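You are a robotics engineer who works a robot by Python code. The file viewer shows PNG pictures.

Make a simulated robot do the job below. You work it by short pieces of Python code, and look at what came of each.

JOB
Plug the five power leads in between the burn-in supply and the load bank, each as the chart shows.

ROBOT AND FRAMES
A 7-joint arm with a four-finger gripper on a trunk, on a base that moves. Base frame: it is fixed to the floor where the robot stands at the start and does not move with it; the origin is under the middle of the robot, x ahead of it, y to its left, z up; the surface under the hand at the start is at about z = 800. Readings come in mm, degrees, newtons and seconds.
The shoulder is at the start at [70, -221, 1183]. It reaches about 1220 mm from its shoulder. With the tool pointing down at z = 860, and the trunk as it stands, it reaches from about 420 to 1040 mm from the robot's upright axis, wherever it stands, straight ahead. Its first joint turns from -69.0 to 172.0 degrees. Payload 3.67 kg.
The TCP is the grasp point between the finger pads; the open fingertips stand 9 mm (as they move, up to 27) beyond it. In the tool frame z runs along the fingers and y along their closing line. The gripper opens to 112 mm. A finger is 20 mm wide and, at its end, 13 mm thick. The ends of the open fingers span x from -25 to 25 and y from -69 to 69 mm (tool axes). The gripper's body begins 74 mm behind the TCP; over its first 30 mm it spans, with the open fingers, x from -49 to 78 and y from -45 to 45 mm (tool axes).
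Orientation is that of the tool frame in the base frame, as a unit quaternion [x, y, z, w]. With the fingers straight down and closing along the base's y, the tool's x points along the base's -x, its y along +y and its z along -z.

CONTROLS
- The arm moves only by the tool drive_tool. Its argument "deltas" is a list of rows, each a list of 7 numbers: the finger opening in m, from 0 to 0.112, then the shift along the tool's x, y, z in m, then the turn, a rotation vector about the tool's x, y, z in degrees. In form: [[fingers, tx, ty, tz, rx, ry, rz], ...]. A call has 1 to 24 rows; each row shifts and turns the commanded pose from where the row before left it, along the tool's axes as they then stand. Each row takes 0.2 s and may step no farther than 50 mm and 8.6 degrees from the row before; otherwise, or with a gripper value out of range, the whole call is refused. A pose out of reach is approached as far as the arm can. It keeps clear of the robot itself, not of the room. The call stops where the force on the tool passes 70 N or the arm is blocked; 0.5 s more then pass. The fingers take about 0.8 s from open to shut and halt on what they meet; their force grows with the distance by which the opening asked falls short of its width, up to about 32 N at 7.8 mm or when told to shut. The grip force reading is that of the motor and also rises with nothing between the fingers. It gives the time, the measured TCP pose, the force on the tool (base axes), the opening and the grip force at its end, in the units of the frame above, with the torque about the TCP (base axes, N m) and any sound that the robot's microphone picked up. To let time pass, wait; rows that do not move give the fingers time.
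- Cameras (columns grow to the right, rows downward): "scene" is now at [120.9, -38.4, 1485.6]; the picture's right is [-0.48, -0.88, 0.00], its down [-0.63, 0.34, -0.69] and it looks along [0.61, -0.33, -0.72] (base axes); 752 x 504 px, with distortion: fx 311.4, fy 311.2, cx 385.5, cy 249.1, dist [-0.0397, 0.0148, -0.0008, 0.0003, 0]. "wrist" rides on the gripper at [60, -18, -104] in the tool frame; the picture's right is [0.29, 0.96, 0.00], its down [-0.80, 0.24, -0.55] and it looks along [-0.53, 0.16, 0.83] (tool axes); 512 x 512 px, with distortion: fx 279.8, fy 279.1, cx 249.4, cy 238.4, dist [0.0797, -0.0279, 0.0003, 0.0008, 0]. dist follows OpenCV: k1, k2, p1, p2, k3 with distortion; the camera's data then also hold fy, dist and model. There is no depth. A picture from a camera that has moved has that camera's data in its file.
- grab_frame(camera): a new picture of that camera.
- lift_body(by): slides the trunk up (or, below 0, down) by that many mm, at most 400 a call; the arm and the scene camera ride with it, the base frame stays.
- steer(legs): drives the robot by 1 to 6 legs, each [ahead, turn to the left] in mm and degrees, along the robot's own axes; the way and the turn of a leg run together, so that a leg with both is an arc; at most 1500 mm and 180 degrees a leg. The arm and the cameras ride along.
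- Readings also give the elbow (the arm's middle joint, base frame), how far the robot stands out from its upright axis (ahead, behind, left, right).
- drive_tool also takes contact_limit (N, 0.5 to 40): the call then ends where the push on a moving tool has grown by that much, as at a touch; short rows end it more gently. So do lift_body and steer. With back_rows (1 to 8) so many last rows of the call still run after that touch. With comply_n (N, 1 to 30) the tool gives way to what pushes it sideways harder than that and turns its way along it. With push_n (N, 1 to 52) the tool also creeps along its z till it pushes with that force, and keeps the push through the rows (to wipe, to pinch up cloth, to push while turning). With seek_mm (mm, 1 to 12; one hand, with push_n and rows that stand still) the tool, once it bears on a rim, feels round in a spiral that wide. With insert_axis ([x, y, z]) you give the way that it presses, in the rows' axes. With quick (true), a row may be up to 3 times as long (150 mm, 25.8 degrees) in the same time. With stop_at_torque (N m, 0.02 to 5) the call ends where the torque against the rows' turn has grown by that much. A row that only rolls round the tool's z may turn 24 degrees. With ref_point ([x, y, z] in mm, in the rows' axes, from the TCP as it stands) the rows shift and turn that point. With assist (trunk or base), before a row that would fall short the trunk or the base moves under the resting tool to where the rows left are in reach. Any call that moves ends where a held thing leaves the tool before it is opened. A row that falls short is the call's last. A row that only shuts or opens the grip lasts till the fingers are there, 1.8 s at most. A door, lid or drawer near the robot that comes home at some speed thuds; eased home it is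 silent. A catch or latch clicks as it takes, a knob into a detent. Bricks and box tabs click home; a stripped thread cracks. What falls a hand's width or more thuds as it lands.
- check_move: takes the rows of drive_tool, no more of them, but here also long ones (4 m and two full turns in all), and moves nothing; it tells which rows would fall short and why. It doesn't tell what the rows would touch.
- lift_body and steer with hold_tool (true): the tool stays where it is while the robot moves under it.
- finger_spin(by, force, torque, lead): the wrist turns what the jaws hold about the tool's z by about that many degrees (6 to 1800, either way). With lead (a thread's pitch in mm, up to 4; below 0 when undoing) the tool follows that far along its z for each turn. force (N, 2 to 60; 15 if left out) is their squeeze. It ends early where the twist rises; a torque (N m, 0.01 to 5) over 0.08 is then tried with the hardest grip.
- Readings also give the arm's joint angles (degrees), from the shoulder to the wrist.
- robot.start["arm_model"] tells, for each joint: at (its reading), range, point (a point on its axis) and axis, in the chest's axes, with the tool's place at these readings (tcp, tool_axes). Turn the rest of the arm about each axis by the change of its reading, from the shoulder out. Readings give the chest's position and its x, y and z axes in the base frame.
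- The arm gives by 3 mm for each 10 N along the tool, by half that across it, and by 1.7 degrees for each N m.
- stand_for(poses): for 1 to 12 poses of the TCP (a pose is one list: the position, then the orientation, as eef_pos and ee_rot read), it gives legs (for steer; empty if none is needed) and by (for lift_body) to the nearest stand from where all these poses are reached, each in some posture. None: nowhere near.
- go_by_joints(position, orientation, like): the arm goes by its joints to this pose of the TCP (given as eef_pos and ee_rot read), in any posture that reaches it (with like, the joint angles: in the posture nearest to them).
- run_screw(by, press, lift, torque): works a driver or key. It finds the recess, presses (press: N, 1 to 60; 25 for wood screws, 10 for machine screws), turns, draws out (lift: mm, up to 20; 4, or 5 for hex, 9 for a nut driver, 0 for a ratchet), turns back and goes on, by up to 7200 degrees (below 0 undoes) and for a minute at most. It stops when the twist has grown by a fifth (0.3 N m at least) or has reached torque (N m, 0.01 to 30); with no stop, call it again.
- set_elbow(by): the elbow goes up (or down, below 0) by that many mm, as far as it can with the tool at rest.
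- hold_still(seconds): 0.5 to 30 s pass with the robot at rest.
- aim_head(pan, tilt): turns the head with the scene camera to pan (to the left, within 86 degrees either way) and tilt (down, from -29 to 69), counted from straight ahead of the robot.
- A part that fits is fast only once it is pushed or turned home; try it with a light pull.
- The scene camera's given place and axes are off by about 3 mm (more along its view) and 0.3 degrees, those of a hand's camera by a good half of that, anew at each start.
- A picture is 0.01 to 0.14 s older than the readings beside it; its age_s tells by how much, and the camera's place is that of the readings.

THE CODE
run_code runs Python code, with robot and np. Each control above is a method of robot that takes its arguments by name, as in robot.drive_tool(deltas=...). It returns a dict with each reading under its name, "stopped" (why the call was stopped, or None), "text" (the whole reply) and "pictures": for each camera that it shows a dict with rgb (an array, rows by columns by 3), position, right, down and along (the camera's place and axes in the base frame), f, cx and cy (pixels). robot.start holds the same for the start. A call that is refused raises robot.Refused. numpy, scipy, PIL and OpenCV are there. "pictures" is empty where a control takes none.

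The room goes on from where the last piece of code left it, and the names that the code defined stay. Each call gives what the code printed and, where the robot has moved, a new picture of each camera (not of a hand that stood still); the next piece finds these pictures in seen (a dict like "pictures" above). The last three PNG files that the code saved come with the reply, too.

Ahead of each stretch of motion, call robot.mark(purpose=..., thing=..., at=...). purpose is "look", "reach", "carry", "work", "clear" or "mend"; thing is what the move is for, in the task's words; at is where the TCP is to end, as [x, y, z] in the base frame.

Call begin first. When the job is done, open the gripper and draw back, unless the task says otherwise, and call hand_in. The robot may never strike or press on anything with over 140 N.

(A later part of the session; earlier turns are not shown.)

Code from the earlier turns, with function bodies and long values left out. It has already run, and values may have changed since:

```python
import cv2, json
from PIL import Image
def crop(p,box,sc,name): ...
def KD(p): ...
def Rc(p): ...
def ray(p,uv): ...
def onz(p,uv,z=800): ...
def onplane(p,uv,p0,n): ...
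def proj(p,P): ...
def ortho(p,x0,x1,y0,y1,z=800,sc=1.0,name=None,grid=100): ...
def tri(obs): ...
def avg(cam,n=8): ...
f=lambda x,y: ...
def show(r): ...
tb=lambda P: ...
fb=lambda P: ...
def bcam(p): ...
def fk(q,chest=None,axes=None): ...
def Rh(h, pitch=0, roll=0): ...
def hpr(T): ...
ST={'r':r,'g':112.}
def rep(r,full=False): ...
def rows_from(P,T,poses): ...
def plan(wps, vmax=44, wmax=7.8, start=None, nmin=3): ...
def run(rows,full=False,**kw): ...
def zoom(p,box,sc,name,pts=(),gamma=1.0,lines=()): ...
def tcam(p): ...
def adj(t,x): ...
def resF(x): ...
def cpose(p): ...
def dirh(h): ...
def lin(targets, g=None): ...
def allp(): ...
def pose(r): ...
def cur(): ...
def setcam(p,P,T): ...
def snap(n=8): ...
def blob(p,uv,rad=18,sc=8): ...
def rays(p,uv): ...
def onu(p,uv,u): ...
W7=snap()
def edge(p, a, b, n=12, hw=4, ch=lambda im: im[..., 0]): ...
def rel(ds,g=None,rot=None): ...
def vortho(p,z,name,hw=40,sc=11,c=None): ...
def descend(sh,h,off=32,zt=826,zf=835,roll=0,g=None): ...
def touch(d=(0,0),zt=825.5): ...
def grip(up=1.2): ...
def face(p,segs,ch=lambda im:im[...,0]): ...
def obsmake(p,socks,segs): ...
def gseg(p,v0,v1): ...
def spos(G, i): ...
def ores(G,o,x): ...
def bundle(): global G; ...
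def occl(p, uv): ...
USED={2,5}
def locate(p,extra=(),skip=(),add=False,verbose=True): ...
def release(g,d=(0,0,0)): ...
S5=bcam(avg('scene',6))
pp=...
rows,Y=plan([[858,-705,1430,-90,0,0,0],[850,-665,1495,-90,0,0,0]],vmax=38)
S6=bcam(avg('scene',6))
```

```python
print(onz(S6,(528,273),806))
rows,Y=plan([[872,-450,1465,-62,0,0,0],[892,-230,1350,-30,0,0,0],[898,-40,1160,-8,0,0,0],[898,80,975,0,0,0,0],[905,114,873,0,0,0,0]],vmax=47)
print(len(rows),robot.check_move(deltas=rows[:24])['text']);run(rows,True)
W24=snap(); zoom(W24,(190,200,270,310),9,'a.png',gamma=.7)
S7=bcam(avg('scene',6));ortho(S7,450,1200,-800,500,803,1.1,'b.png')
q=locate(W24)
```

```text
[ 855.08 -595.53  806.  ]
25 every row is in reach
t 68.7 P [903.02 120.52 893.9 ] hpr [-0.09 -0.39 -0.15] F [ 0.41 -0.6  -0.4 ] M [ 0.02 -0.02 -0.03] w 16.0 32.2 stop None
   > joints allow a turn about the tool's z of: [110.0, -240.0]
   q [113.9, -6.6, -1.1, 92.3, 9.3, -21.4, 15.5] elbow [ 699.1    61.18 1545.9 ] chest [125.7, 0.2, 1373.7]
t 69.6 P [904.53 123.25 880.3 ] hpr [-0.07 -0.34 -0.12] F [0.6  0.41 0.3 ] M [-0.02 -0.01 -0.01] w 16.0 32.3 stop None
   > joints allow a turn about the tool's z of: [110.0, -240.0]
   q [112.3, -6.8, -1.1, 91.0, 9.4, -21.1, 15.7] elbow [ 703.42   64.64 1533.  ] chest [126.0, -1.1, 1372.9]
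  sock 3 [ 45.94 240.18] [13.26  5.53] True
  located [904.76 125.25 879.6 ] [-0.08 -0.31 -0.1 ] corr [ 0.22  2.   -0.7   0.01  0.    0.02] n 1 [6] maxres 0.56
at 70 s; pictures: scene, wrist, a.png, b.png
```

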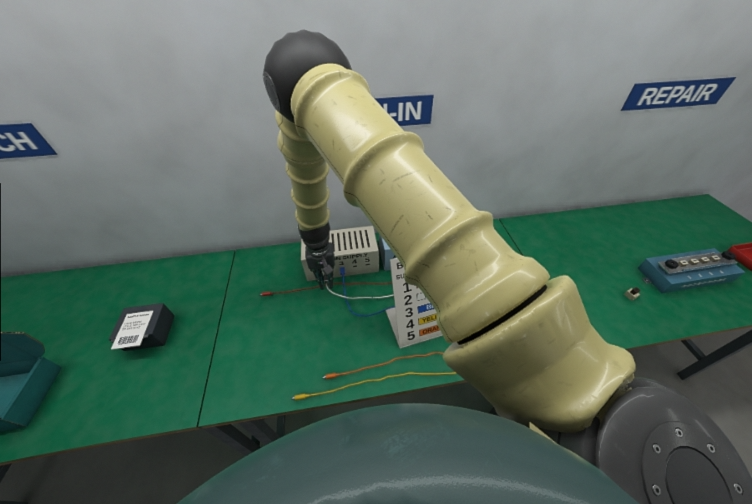

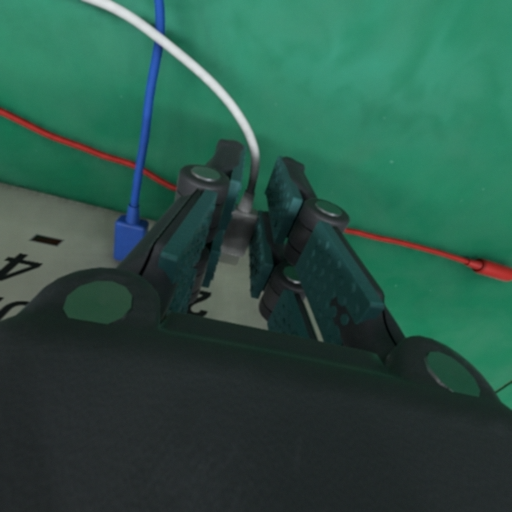

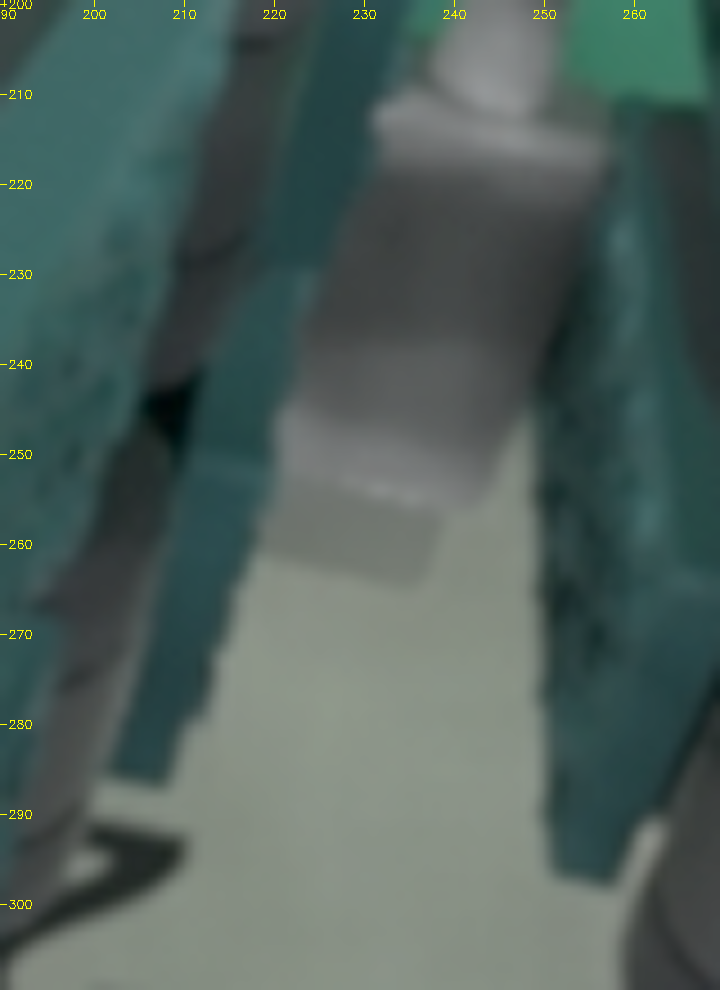

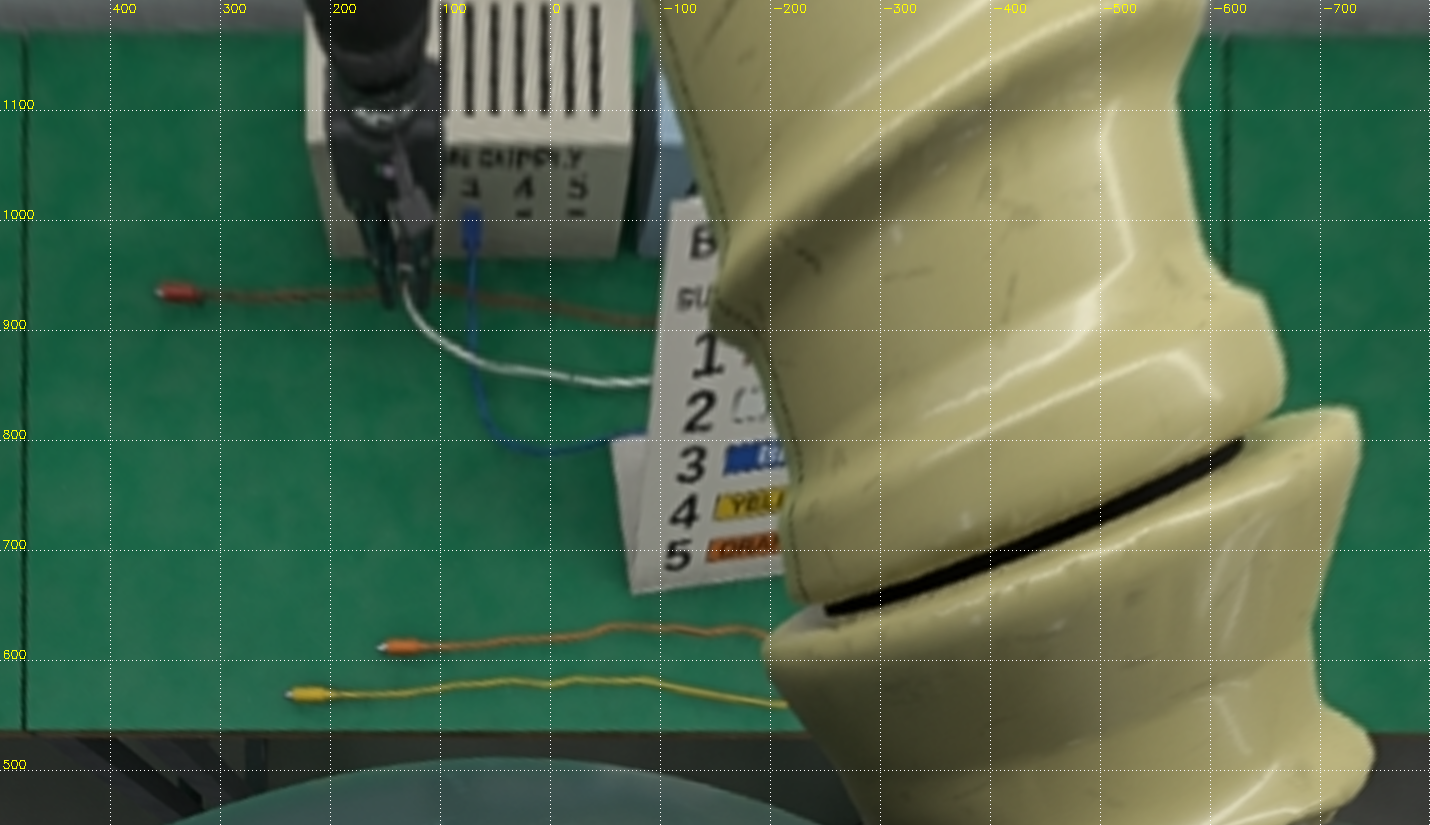

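```python
def usbtip(p,corner,zc=25.2):
    t=onz(tcam(p),corner,zc-2.25)+[0,-6.15,2.25];print('tip in tool',t);return t
def gap(q,tip,i):
    d=spos(G,i)-(q['P']+q['T']@tip);print('to socket',d,'hpr',hpr(q['T']));return d
def approach(q,tip,i,left=4.5):
    U=Rh(0,-.2,0); tgt=spos(G,i)-[left,0,0]-U@tip; d=tgt-q['P']
    return run(rows_from(q['P'],q['T'],[(q['P']+d*[.6,.85,.85],U,0),(tgt,U,0)]))
tip=usbtip(W24,(236.3,265.3));gap(q,tip,1)
robot.mark(purpose="work",thing="white lead's flat plug into supply socket 2",at=list(fb([936,114,872])))
approach(q,tip,1)
W25=snap(); q=locate(W25); d=gap(q,tip,1)
def sockbox(q,i):
    c=spos(G,i)
    X=[c+[0,a*6.6,b*2.7] for a,b in((1,1),(1,-1),(-1,-1),(-1,1))] if i<5 else [c+[0,3.15*np.cos(a),3.15*np.sin(a)] for a in np.arange(12)*np.pi/6]
    uv=proj(q,X);return list(zip(uv,np.roll(uv,1,0)))
zoom(W25,(200,235,260,295),12,'a.png',gamma=.6,lines=sockbox(q,1))
```

```text
tip in tool [-41.51   0.24  25.2 ]
to socket [ 21.26 -11.    -7.64] hpr [-0.08 -0.31 -0.1 ]
t 71.3 P [919.68 112.1  871.8 ] hpr [-0.08 -0.29 -0.16] F [0.32 0.   0.8 ] M [-0.02 -0.01 -0.01] w 16.0 31.7 stop None
   > joints allow a turn about the tool's z of: [120.0, -240.0]
  sock 3 [ 57.81 230.07] [13.42  5.61] True
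  located [920.5  114.05 871.71] [-0.08 -0.29 -0.15] corr [ 0.81  1.96 -0.09  0.01 -0.    0.01] n 1 [7] maxres 0.35
to socket [5.53 0.21 0.27] hpr [-0.08 -0.29 -0.15]
at 71 s; pictures: scene, wrist, a.png
```

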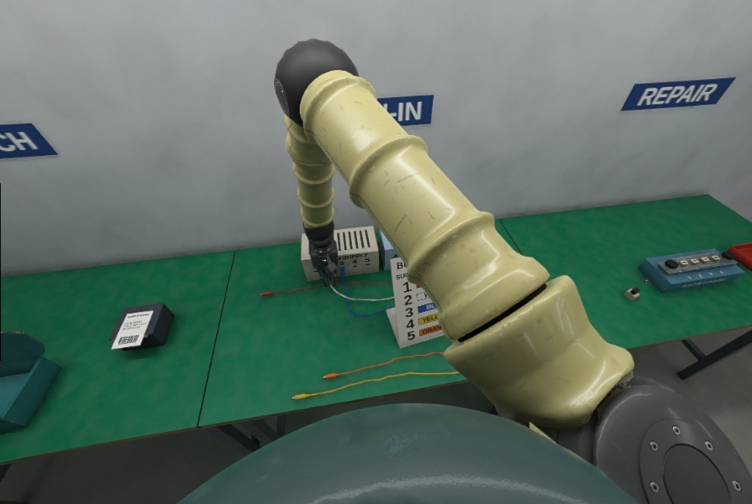

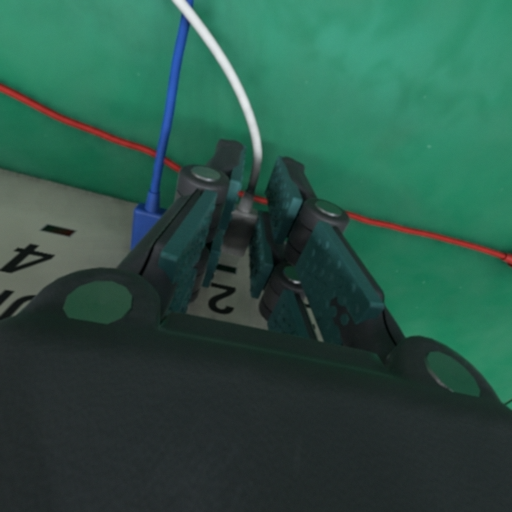

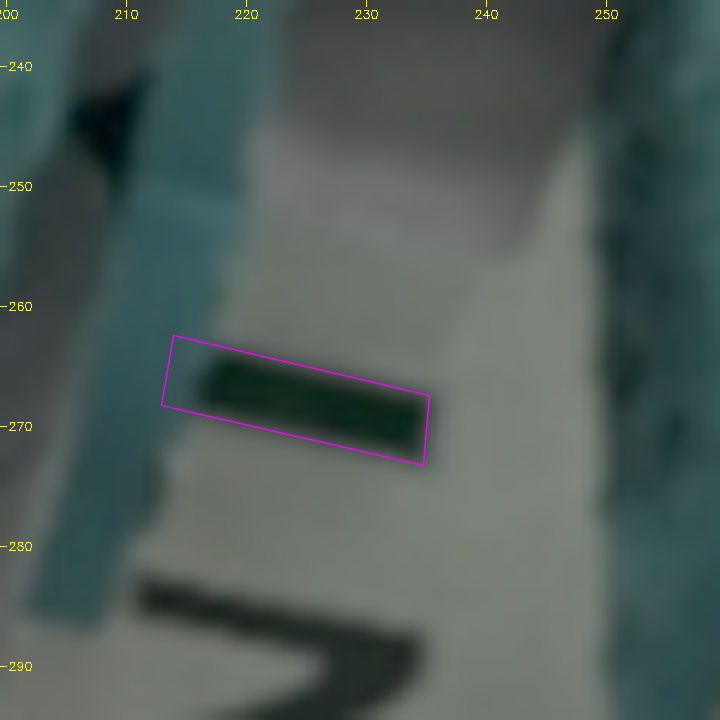

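```python
def push(d,depth=8.3,over=7.5,lim=26):
    L=d[0]+depth+over
    xs=[min(2,d[0]-1.5),d[0]]+list(np.linspace(d[0],L,6)[1:])+[L]
    return run(rel([[x,d[1],d[2]+(.5 if x>d[0]+depth else 0)] for x in xs]),contact_limit=lim)
def pull(want=3.8):
    F=tb(ST['r']['contact_force']); b=(want-F[0])/2.2; dv=np.clip(F[1]/5,-.6,.6)
    return run(rel([[-b*.7,dv,0],[-b,dv,0],[-b,dv,0],[-b,dv,0]]))
def seat(i,tip,d,**kw):
    r=push(d,**kw); p=snap(); USED.add(i); q=locate(p,verbose=False); gap(q,tip,i)
    if 'snap' in r['text']:
        pull(); p2=snap(); q=locate(p2,verbose=False); gap(q,tip,i)
        Image.fromarray(np.hstack([zoom(x,(200,195,270,295),7,None,gamma=.55) for x in(p,p2)])).save('a.png')
    else: zoom(p,(200,195,270,295),9,'a.png',gamma=.55,lines=sockbox(q,i))
seat(1,tip,d)
```

```text
t 73.0 P [934.38 113.25 872.  ] hpr [ 0.25  0.74 -0.02] F [-19.08   2.76   4.1 ] M [0.06 0.27 0.1 ] w 16.0 32.2 stop None
   > joints allow a turn about the tool's z of: [130.0, -240.0]
   > heard: snap
to socket [-8.27  0.45  0.06] hpr [ 0.25  0.75 -0.02]
t 73.9 P [934.61 112.9  873.4 ] hpr [ 0.12 -0.3  -0.1 ] F [2.4  1.34 1.9 ] M [ 0.01 -0.13  0.07] w 16.0 32.0 stop None
   > mean force: [0.82, 1.26, 3.03]
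   > joints allow a turn about the tool's z of: [130.0, -240.0]
to socket [-7.91  0.11 -0.48] hpr [ 0.11 -0.29 -0.08]
at 74 s; pictures: scene, wrist, a.png
```

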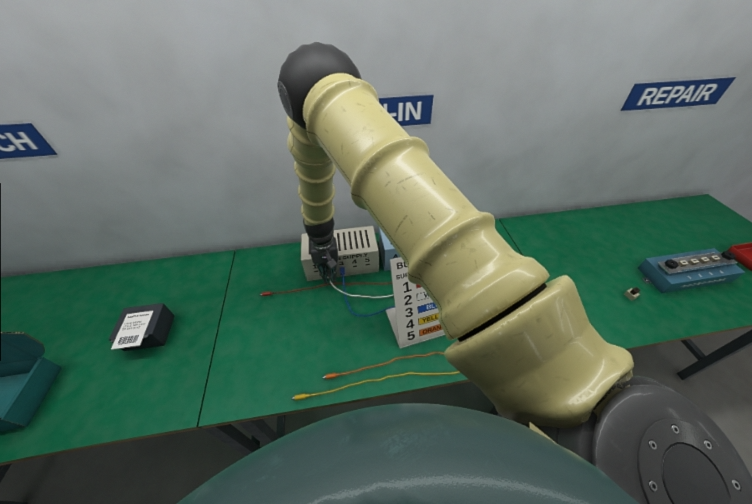

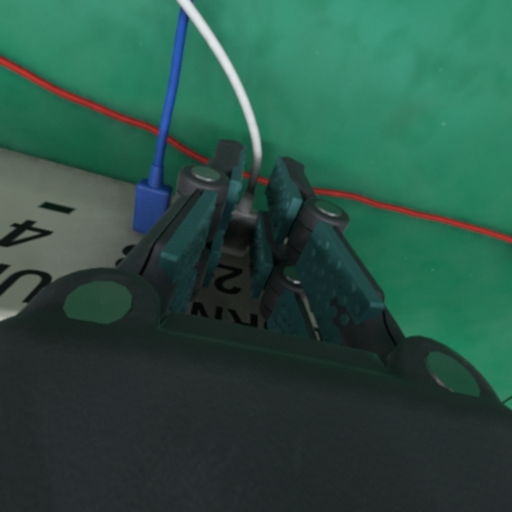

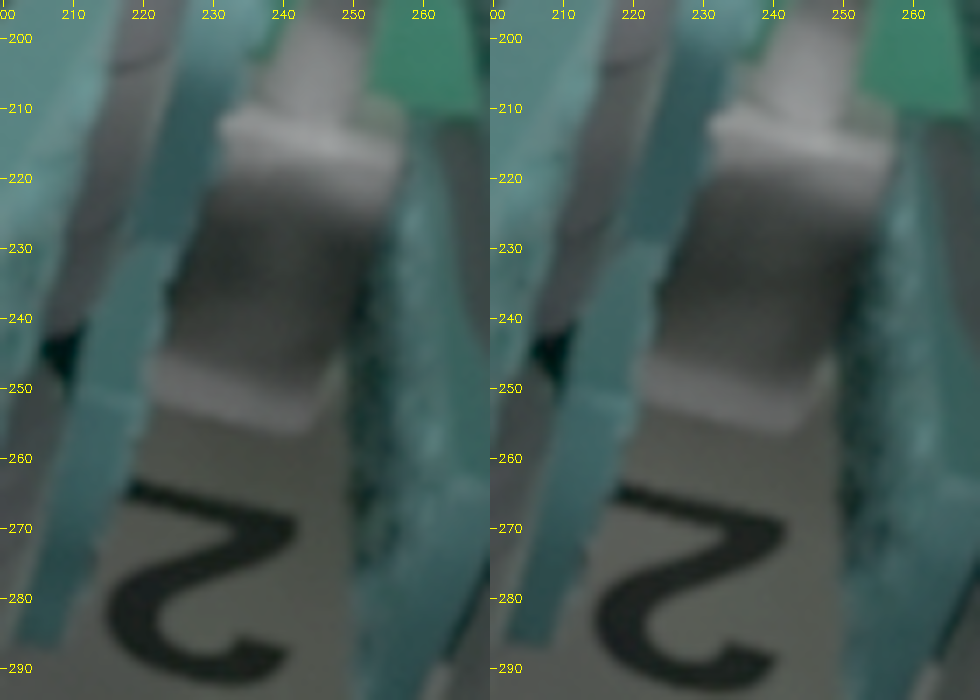

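```python
robot.mark(purpose="clear",thing="white lead's flat plug",at=list(fb([924,110,903])))
release(24,(.5,0,.5))
robot.mark(purpose="reach",thing="red lead's flat plug",at=list(fb([909,-341,829])))
rows,Y=plan([[924,110,903,0,0,0,24],[905,-60,925,-32,0,0,24],[905,-270,900,-80,0,0,24],[909,-341,858,-90,0,0,24]])
print(len(rows));run(rows,True)
W26=snap(); vortho(W26,808.5,'b.png')
S8=bcam(avg('scene',6));ortho(S8,450,1200,-800,500,803,1.1,'a.png')
```

```text
t 74.7 P [933.25 113.18 872.1 ] hpr [ 0.12 -0.32 -0.06] F [-0.44 -0.25  0.1 ] M [-0.04 -0.    0.01] w 24.2 0.0 stop None
   > joints allow a turn about the tool's z of: [130.0, -240.0]
15
t 78.8 P [ 906.6 -342.2  857.8] hpr [-90.24   0.02  -0.26] F [ 0.32 -0.63  0.3 ] M [0.01 0.03 0.01] w 24.2 0.1 stop None
   > joints allow a turn about the tool's z of: [150.0, -300.0]
   q [111.8, 23.5, -21.9, 93.1, 35.2, -21.1, 45.6] elbow [ 752.08 -216.63 1517.7 ] chest [125.5, -2.1, 1373.0]
at 79 s; pictures: scene, wrist, b.png, a.png
```

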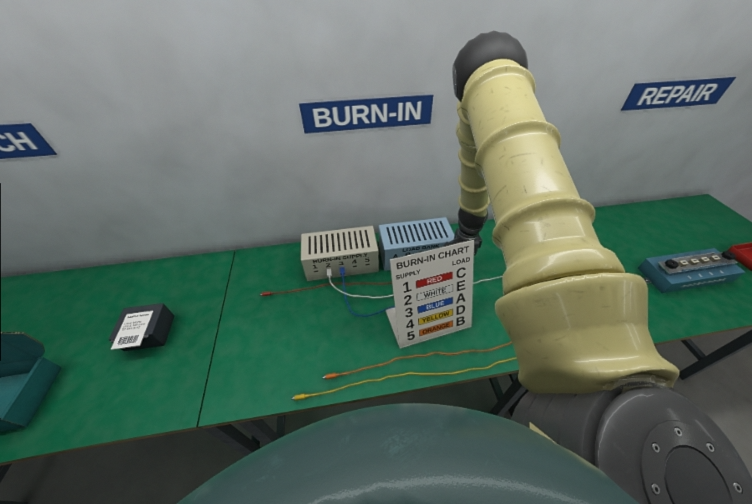

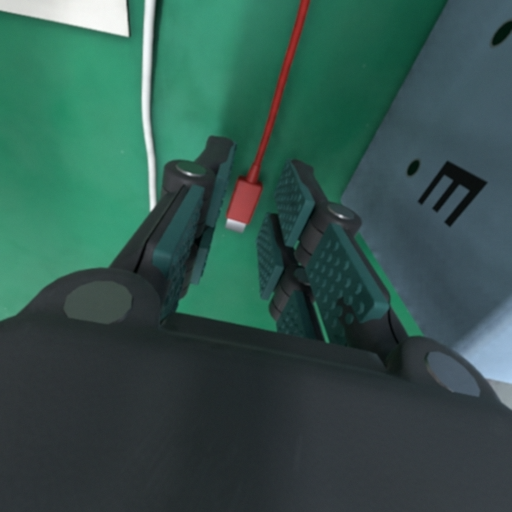

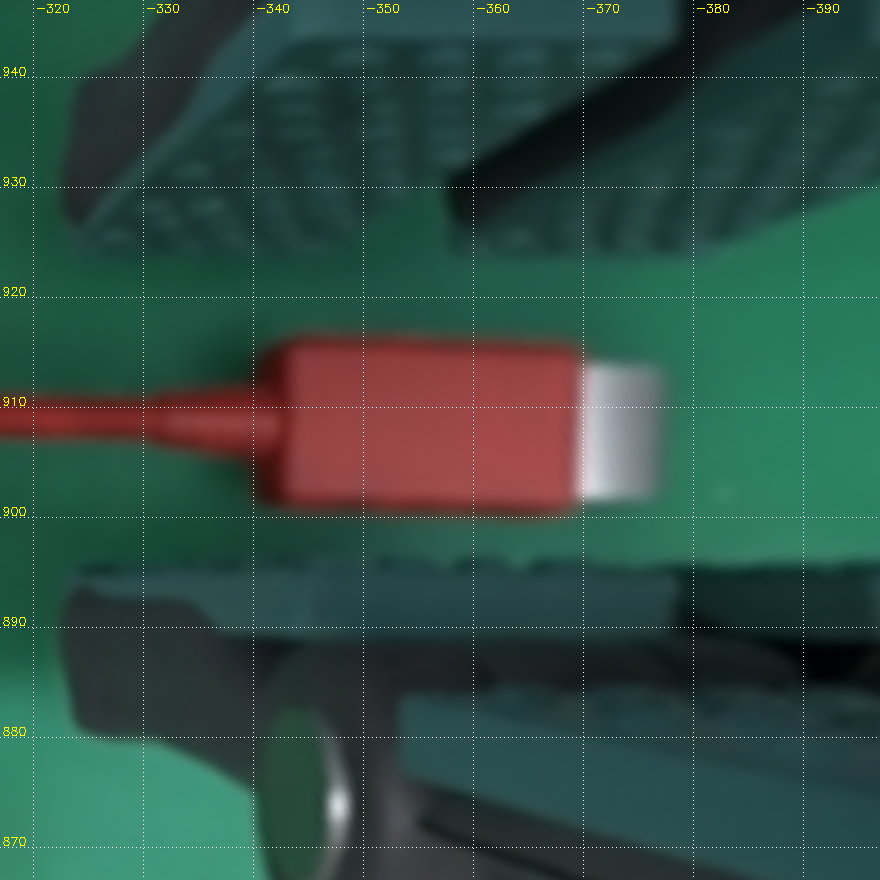

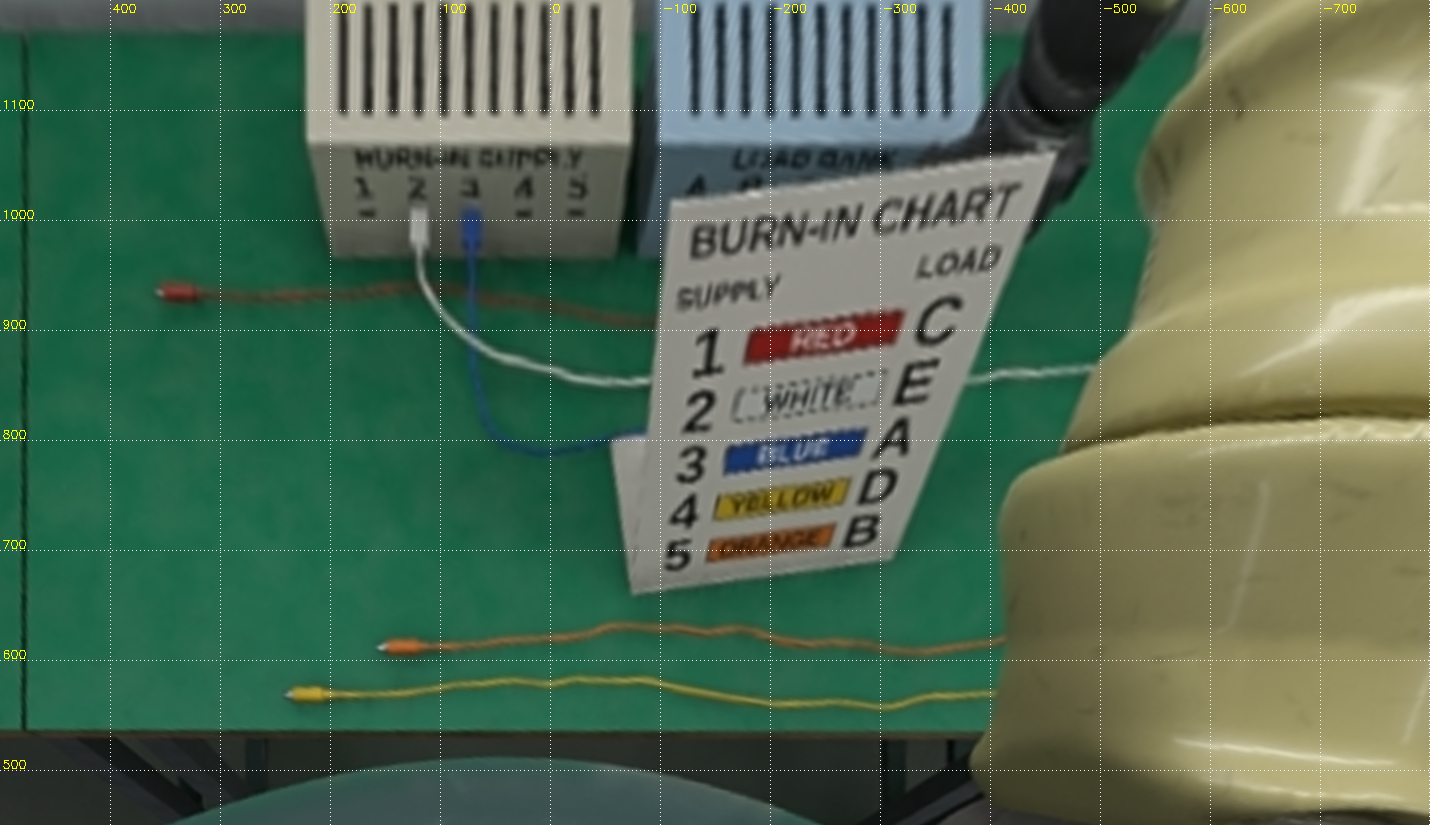

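```python
tg=descend((907.8,-369.6),-91.5,off=31.3,zf=834)
touch((0,0),824.5)
grip(1.2)
W27=snap(); zoom(W27,(200,170,280,280),8,'a.png',gamma=.8)
```

```text
t 79.7 P [ 908.81 -338.4   833.9 ] hpr [-91.52  -0.09  -0.11] F [ 0.41 -0.6   0.2 ] M [-0.02 -0.02  0.  ] w 24.2 0.0 stop None
   > joints allow a turn about the tool's z of: [150.0, -300.0]
t 81.1 P [ 909.22 -338.37  827.5 ] hpr [-91.48  -0.04   0.01] F [ 1.49 -0.03  1.4 ] M [ 0.01 -0.03 -0.01] w 24.2 0.5 stop stopped in row 4: the force on the tool changed by as much as was asked; the commanded pose now lies on the row's line, as far along as the tool got
   > joints allow a turn about the tool's z of: [150.0, -300.0]
   > stopped in row 4: the force on the tool changed by as much as was asked; the commanded pose now lies on the row's line, as far along as the tool got
t 81.6 P [ 908.78 -340.84  828.9 ] hpr [-91.47   0.12   0.03] F [-0.54  1.29 -0.7 ] M [ 0.   -0.01  0.02] w 16.5 31.7 stop None
   > joints allow a turn about the tool's z of: [150.0, -300.0]
at 82 s; pictures: scene, wrist, a.png
```

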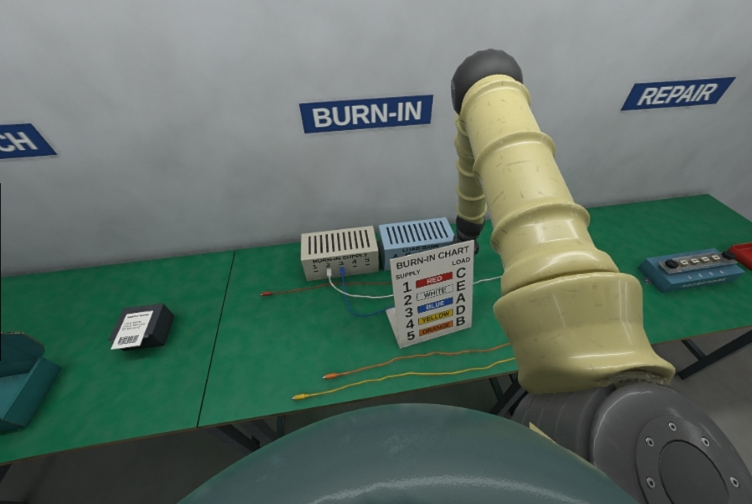

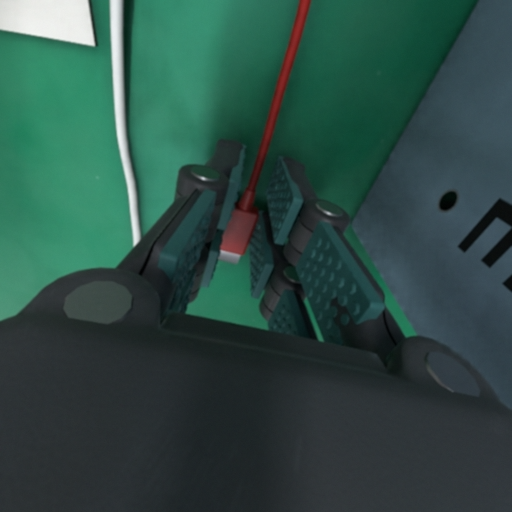

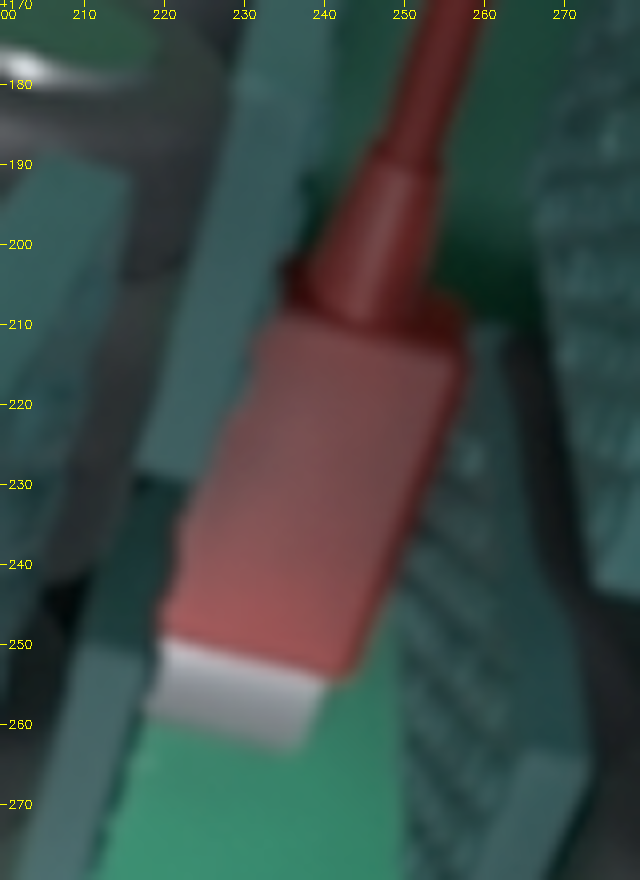

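```python
robot.mark(purpose="carry",thing="red lead: draw it out from under the blue and white leads and take its flat plug to supply socket 1",at=list(fb([925,160,871])))
rows,Y=plan([[910,-356,866,-90,0,0,0],[916,-500,925,-90,0,0,0],[920,-660,1110,-90,0,0,0],[922,-675,1330,-90,0,0,0],[922,-605,1470,-90,0,0,0]],vmax=42)
print(len(rows),robot.check_move(deltas=rows[:24])['text']);run(rows,True); Yend=Y[-1]
S9=bcam(avg('scene',3)); zoom(S9,(290,0,680,400),3,'a.png')
```

```text
22 every row is in reach
t 87.1 P [ 922.3  -599.85 1470.5 ] hpr [-90.06   0.08  -0.07] F [0.38 0.44 0.  ] M [-0.    0.01  0.01] w 15.9 32.0 stop None
   > joints allow a turn about the tool's z of: [150.0, -240.0]
   q [146.8, 20.5, -60.2, 69.2, 19.7, -77.8, 43.7] elbow [ 582.87 -261.23 1760.9 ] chest [125.4, -2.6, 1373.1]
at 88 s; pictures: scene, wrist, a.png
```

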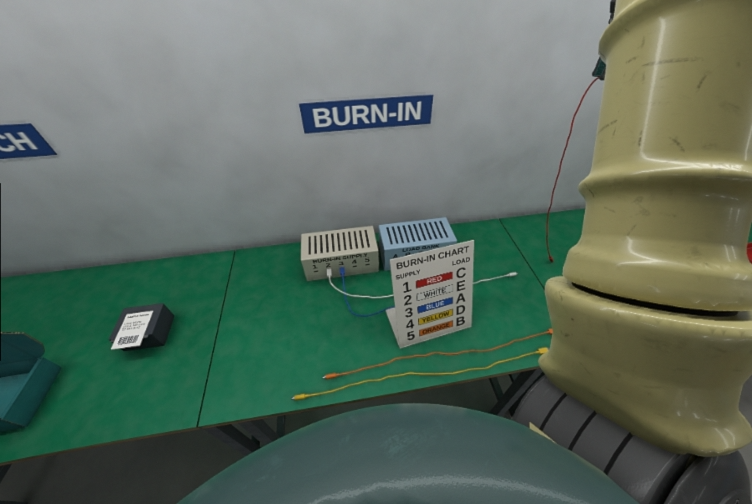

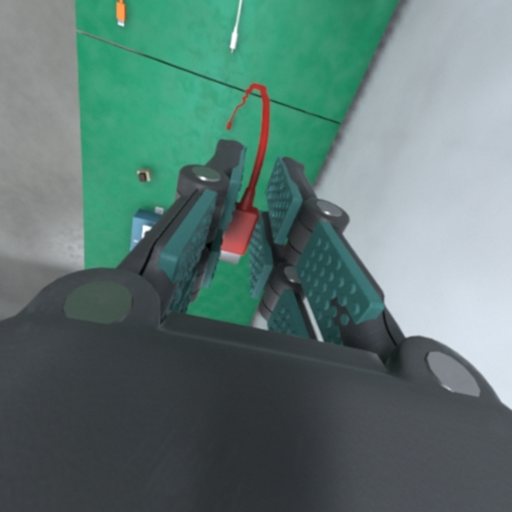

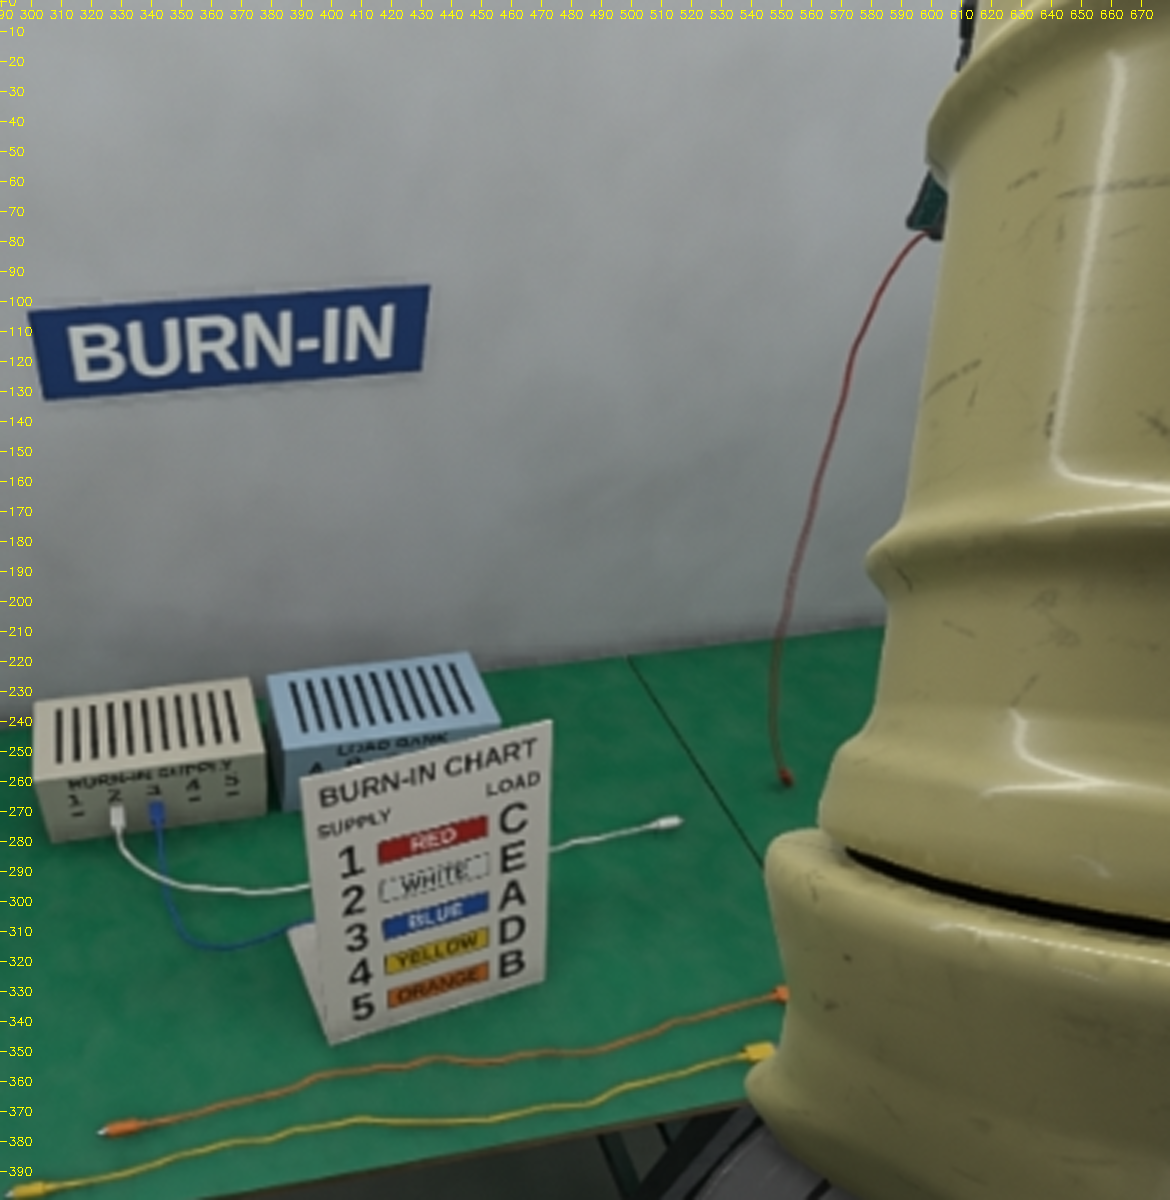

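```python
print(onz(S9,(551,259),808),onz(S9,(512,273.5),806))
def ystart(y): return (np.array(y[:3]),Rh(*y[3:6]))
rows,Y=plan([[965,-430,1452,-62,0,0,0],[972,-205,1365,-32,0,0,0],[950,-15,1200,-12,0,0,0],[912,120,990,0,0,0,0],[905,158.5,873,0,0,0,0]],vmax=49.5,start=ystart(Yend))
print(len(rows),robot.check_move(deltas=rows[:24])['text']);run(rows,True)
W28=snap(); 
S10=bcam(avg('scene',6));ortho(S10,450,1200,-800,500,803,1.1,'b.png')
q=locate(W28);zoom(W28,(190,200,270,310),9,'a.png',gamma=.7,lines=sockbox(q,0))
```

```text
[ 905.78 -710.27  808.  ] [ 867.56 -533.07  806.  ]
24 every row is in reach
t 93.8 P [904.43 159.93 870.8 ] hpr [ 0.21  0.03 -0.03] F [-0.57 -0.19 -0.3 ] M [0.03 0.02 0.05] w 16.0 31.7 stop None
   > joints allow a turn about the tool's z of: [60.0, -240.0]
   q [110.6, -12.9, -4.4, 87.8, 21.6, -24.0, 8.9] elbow [ 682.64  111.98 1514.5 ] chest [125.5, -1.7, 1373.1]
  located [904.43 159.93 870.8 ] [ 0.21  0.03 -0.03] corr [-0.  0. -0. -0.  0.  0.] n 0 [6] maxres 0.22
at 94 s; pictures: scene, wrist, b.png, a.png
```

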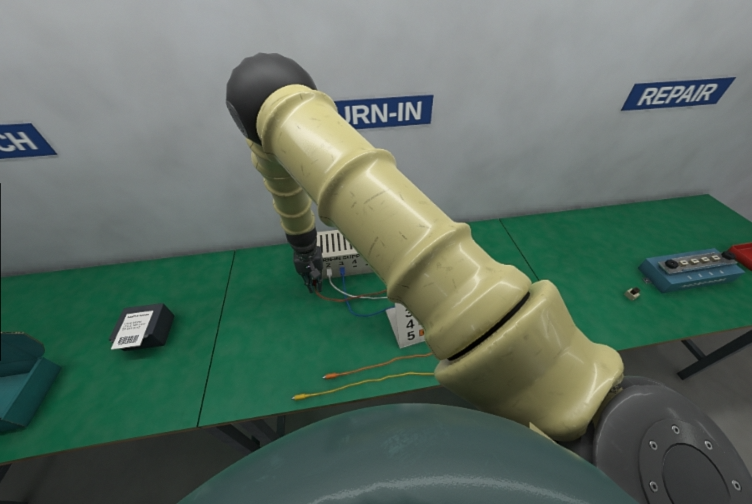

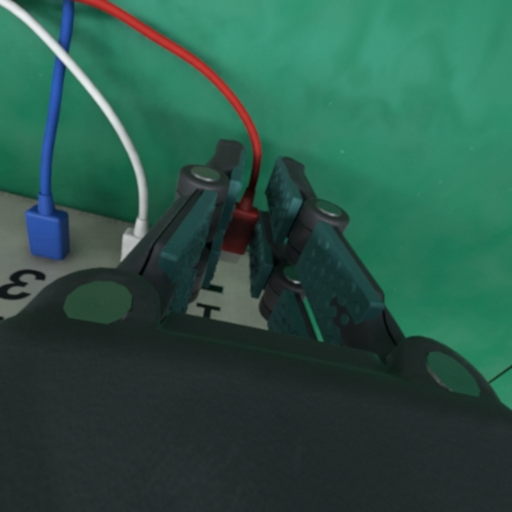

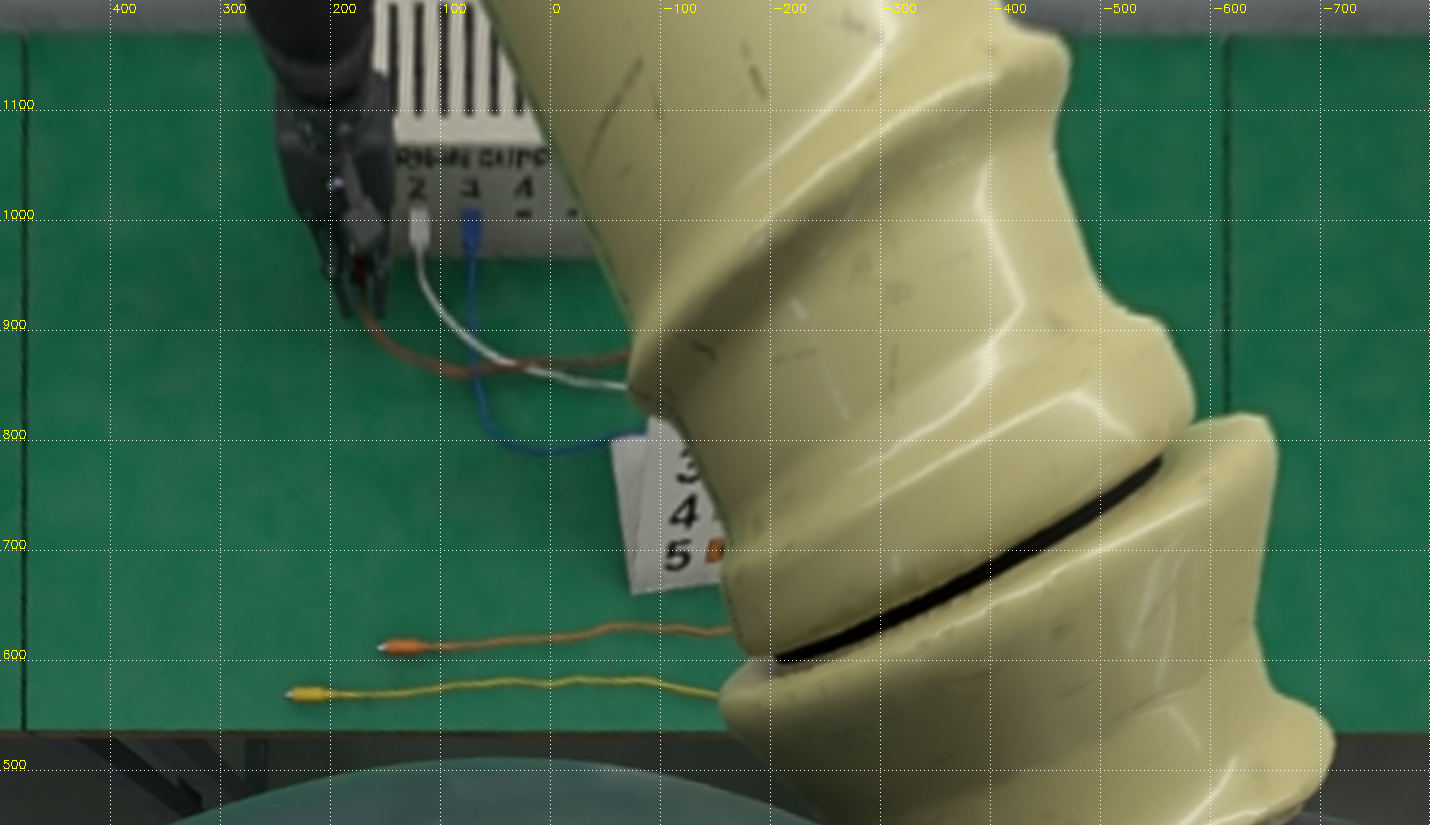

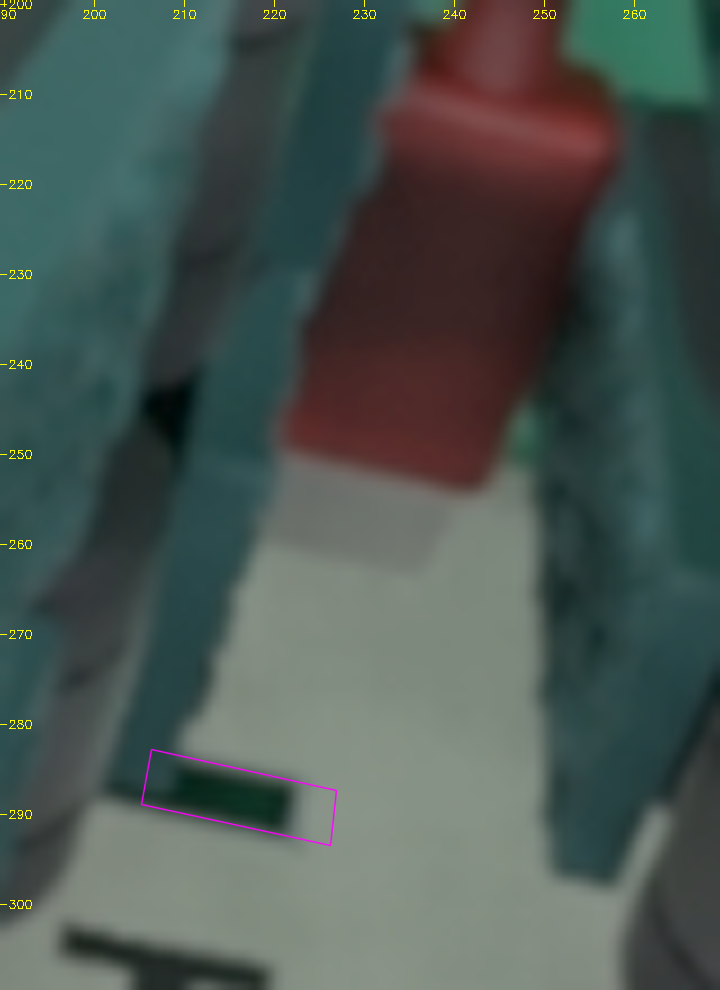

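```python
_sp=spos
def spos(G,i): return _sp(G,i) if np.isscalar(i) else np.array(i,float)
def rect(p,v0,v1,z0,z1,sc=5,u=None):
    u=(G[0] if v0>-70 else G[1]) if u is None else u
    V,Z=np.meshgrid(np.arange(v1,v0,-1/sc),np.arange(z1,z0,-1/sc))
    uv=proj(p,np.stack([np.full_like(V,u),V,Z],-1)).astype(np.float32)
    return cv2.remap(np.ascontiguousarray(p['rgb']),uv[...,0],uv[...,1],cv2.INTER_CUBIC)
def match(ref,p,v0,v1,z0,z1,m=5,sc=8):
    a=rect(ref,v0,v1,z0,z1,sc).astype(np.float32).mean(2);b=rect(p,v0-m,v1+m,z0-m,z1+m,sc).astype(np.float32).mean(2)
    c=cv2.matchTemplate(b,a,cv2.TM_CCOEFF_NORMED);j=np.unravel_index(c.argmax(),c.shape)
    X=np.array([G[0] if v0>-70 else G[1],(v0+v1)/2,(z0+z1)/2]);d=np.array([0,m-j[1]/sc,m-j[0]/sc]);print('  match',c.max().round(2),d)
    return (X,proj(p,X+d))
q7=locate(W7,extra=[(spos(G,2)+[0,6.6,0],np.array([233.8,265.8]))])
Image.fromarray(np.hstack([rect(q7,45,95,840,890,8),rect(W28,45,95,840,890,8)])).save('b.png')
q=locate(W28,extra=[(spos(G,0)+[0,6.6,0],np.array([222.1,289.35])),match(q7,W28,63,79,857,872)])
tip=usbtip(W28,(236.7,263.6));gap(q,tip,0)
robot.mark(purpose="work",thing="red lead's flat plug into supply socket 1",at=list(fb([936,160,872])))
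approach(q,tip,0,5.5)
W29=snap(); q=locate(W29,extra=[match(q7,W29,63,79,857,876)]); d=gap(q,tip,0)
zoom(W29,(200,235,260,295),12,'a.png',gamma=.6,lines=sockbox(q,0))
```

```text
sock 4 [ 54.73 225.5 ] [13.34  5.51] True
  located [923.23  70.41 872.66] [-0.27  0.09  0.04] corr [ 0.23  1.09 -0.04  0.01  0.01 -0.  ] n 2 [6] maxres 0.42
  match 0.94 [ 0.   -2.5  -0.12]
  located [904.05 162.64 871.24] [ 0.23  0.02 -0.03] corr [-0.38  2.71  0.44 -0.   -0.01  0.02] n 2 [6] maxres 0.36
tip in tool [-40.23   0.13  25.2 ]
to socket [23.4  -3.3   0.96] hpr [ 0.23  0.02 -0.03]
t 94.7 P [922.02 157.51 872.3 ] hpr [-0.28 -0.29 -0.07] F [ 0.32  0.   -0.8 ] M [-0.03  0.01 -0.01] w 16.0 31.6 stop None
   > joints allow a turn about the tool's z of: [70.0, -240.0]
  match 0.95 [ 0.   -0.75  0.5 ]
  located [921.78 158.4  872.03] [-0.28 -0.28 -0.06] corr [-0.24  0.89 -0.27  0.    0.01  0.  ] n 1 [4] maxres 0.14
to socket [ 5.54  1.32 -0.03] hpr [-0.28 -0.28 -0.06]
at 95 s; pictures: scene, wrist, b.png, a.png
```

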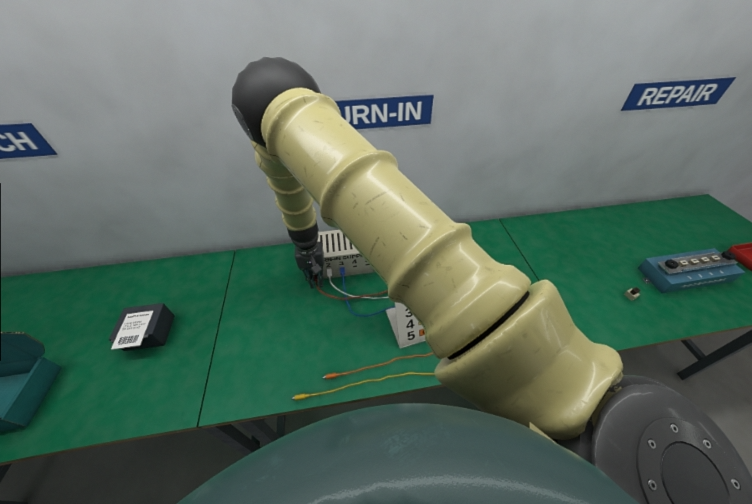

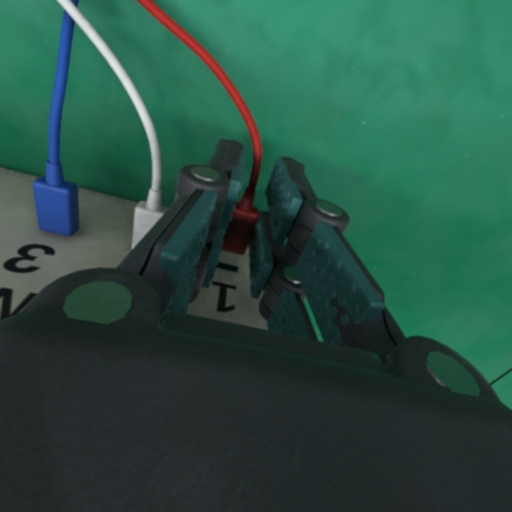

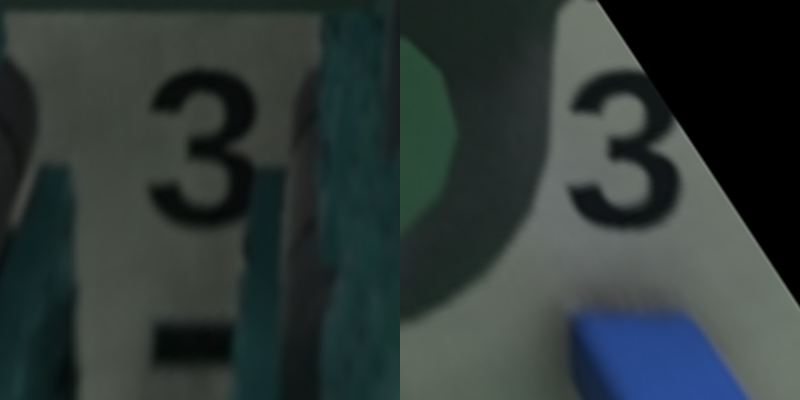

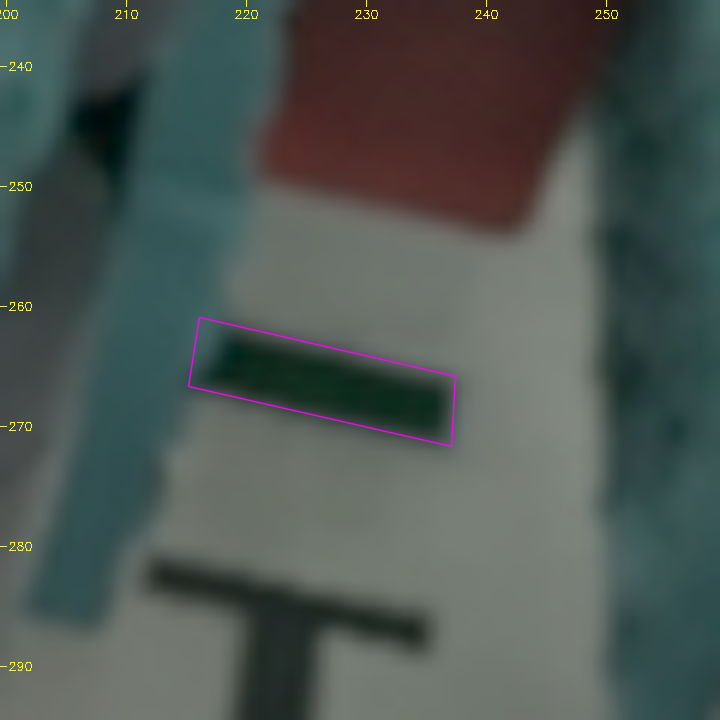

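```python
def pull(want=4.8):
    F=tb(ST['r']['contact_force']); b=(want-F[0])/2.2; dv=np.clip(F[1]/5,-.6,.6)
    return run(rel([[-b*.7,dv,0],[-b,dv,0],[-b,dv,0],[-b,dv,0]]))
d[1]=1.0
seat(0,tip,d)
```

```text
t 96.4 P [934.92 158.06 873.  ] hpr [-0.35  0.39 -0.27] F [-18.21  -2.65   4.5 ] M [-0.09  0.23 -0.03] w 16.0 31.2 stop None
   > joints allow a turn about the tool's z of: [70.0, -240.0]
   > heard: snap
to socket [-7.97  1.8  -0.78] hpr [-0.37  0.38 -0.26]
t 97.3 P [934.6  158.69 871.  ] hpr [-0.38 -0.71 -0.2 ] F [ 6.01 -0.62 -0.3 ] M [-0.02 -0.1  -0.02] w 16.0 31.9 stop None
   > mean force: [4.96, -2.62, -0.38]
   > joints allow a turn about the tool's z of: [70.0, -240.0]
to socket [-8.39  1.16  0.26] hpr [-0.38 -0.71 -0.2 ]
at 97 s; pictures: scene, wrist, a.png
```

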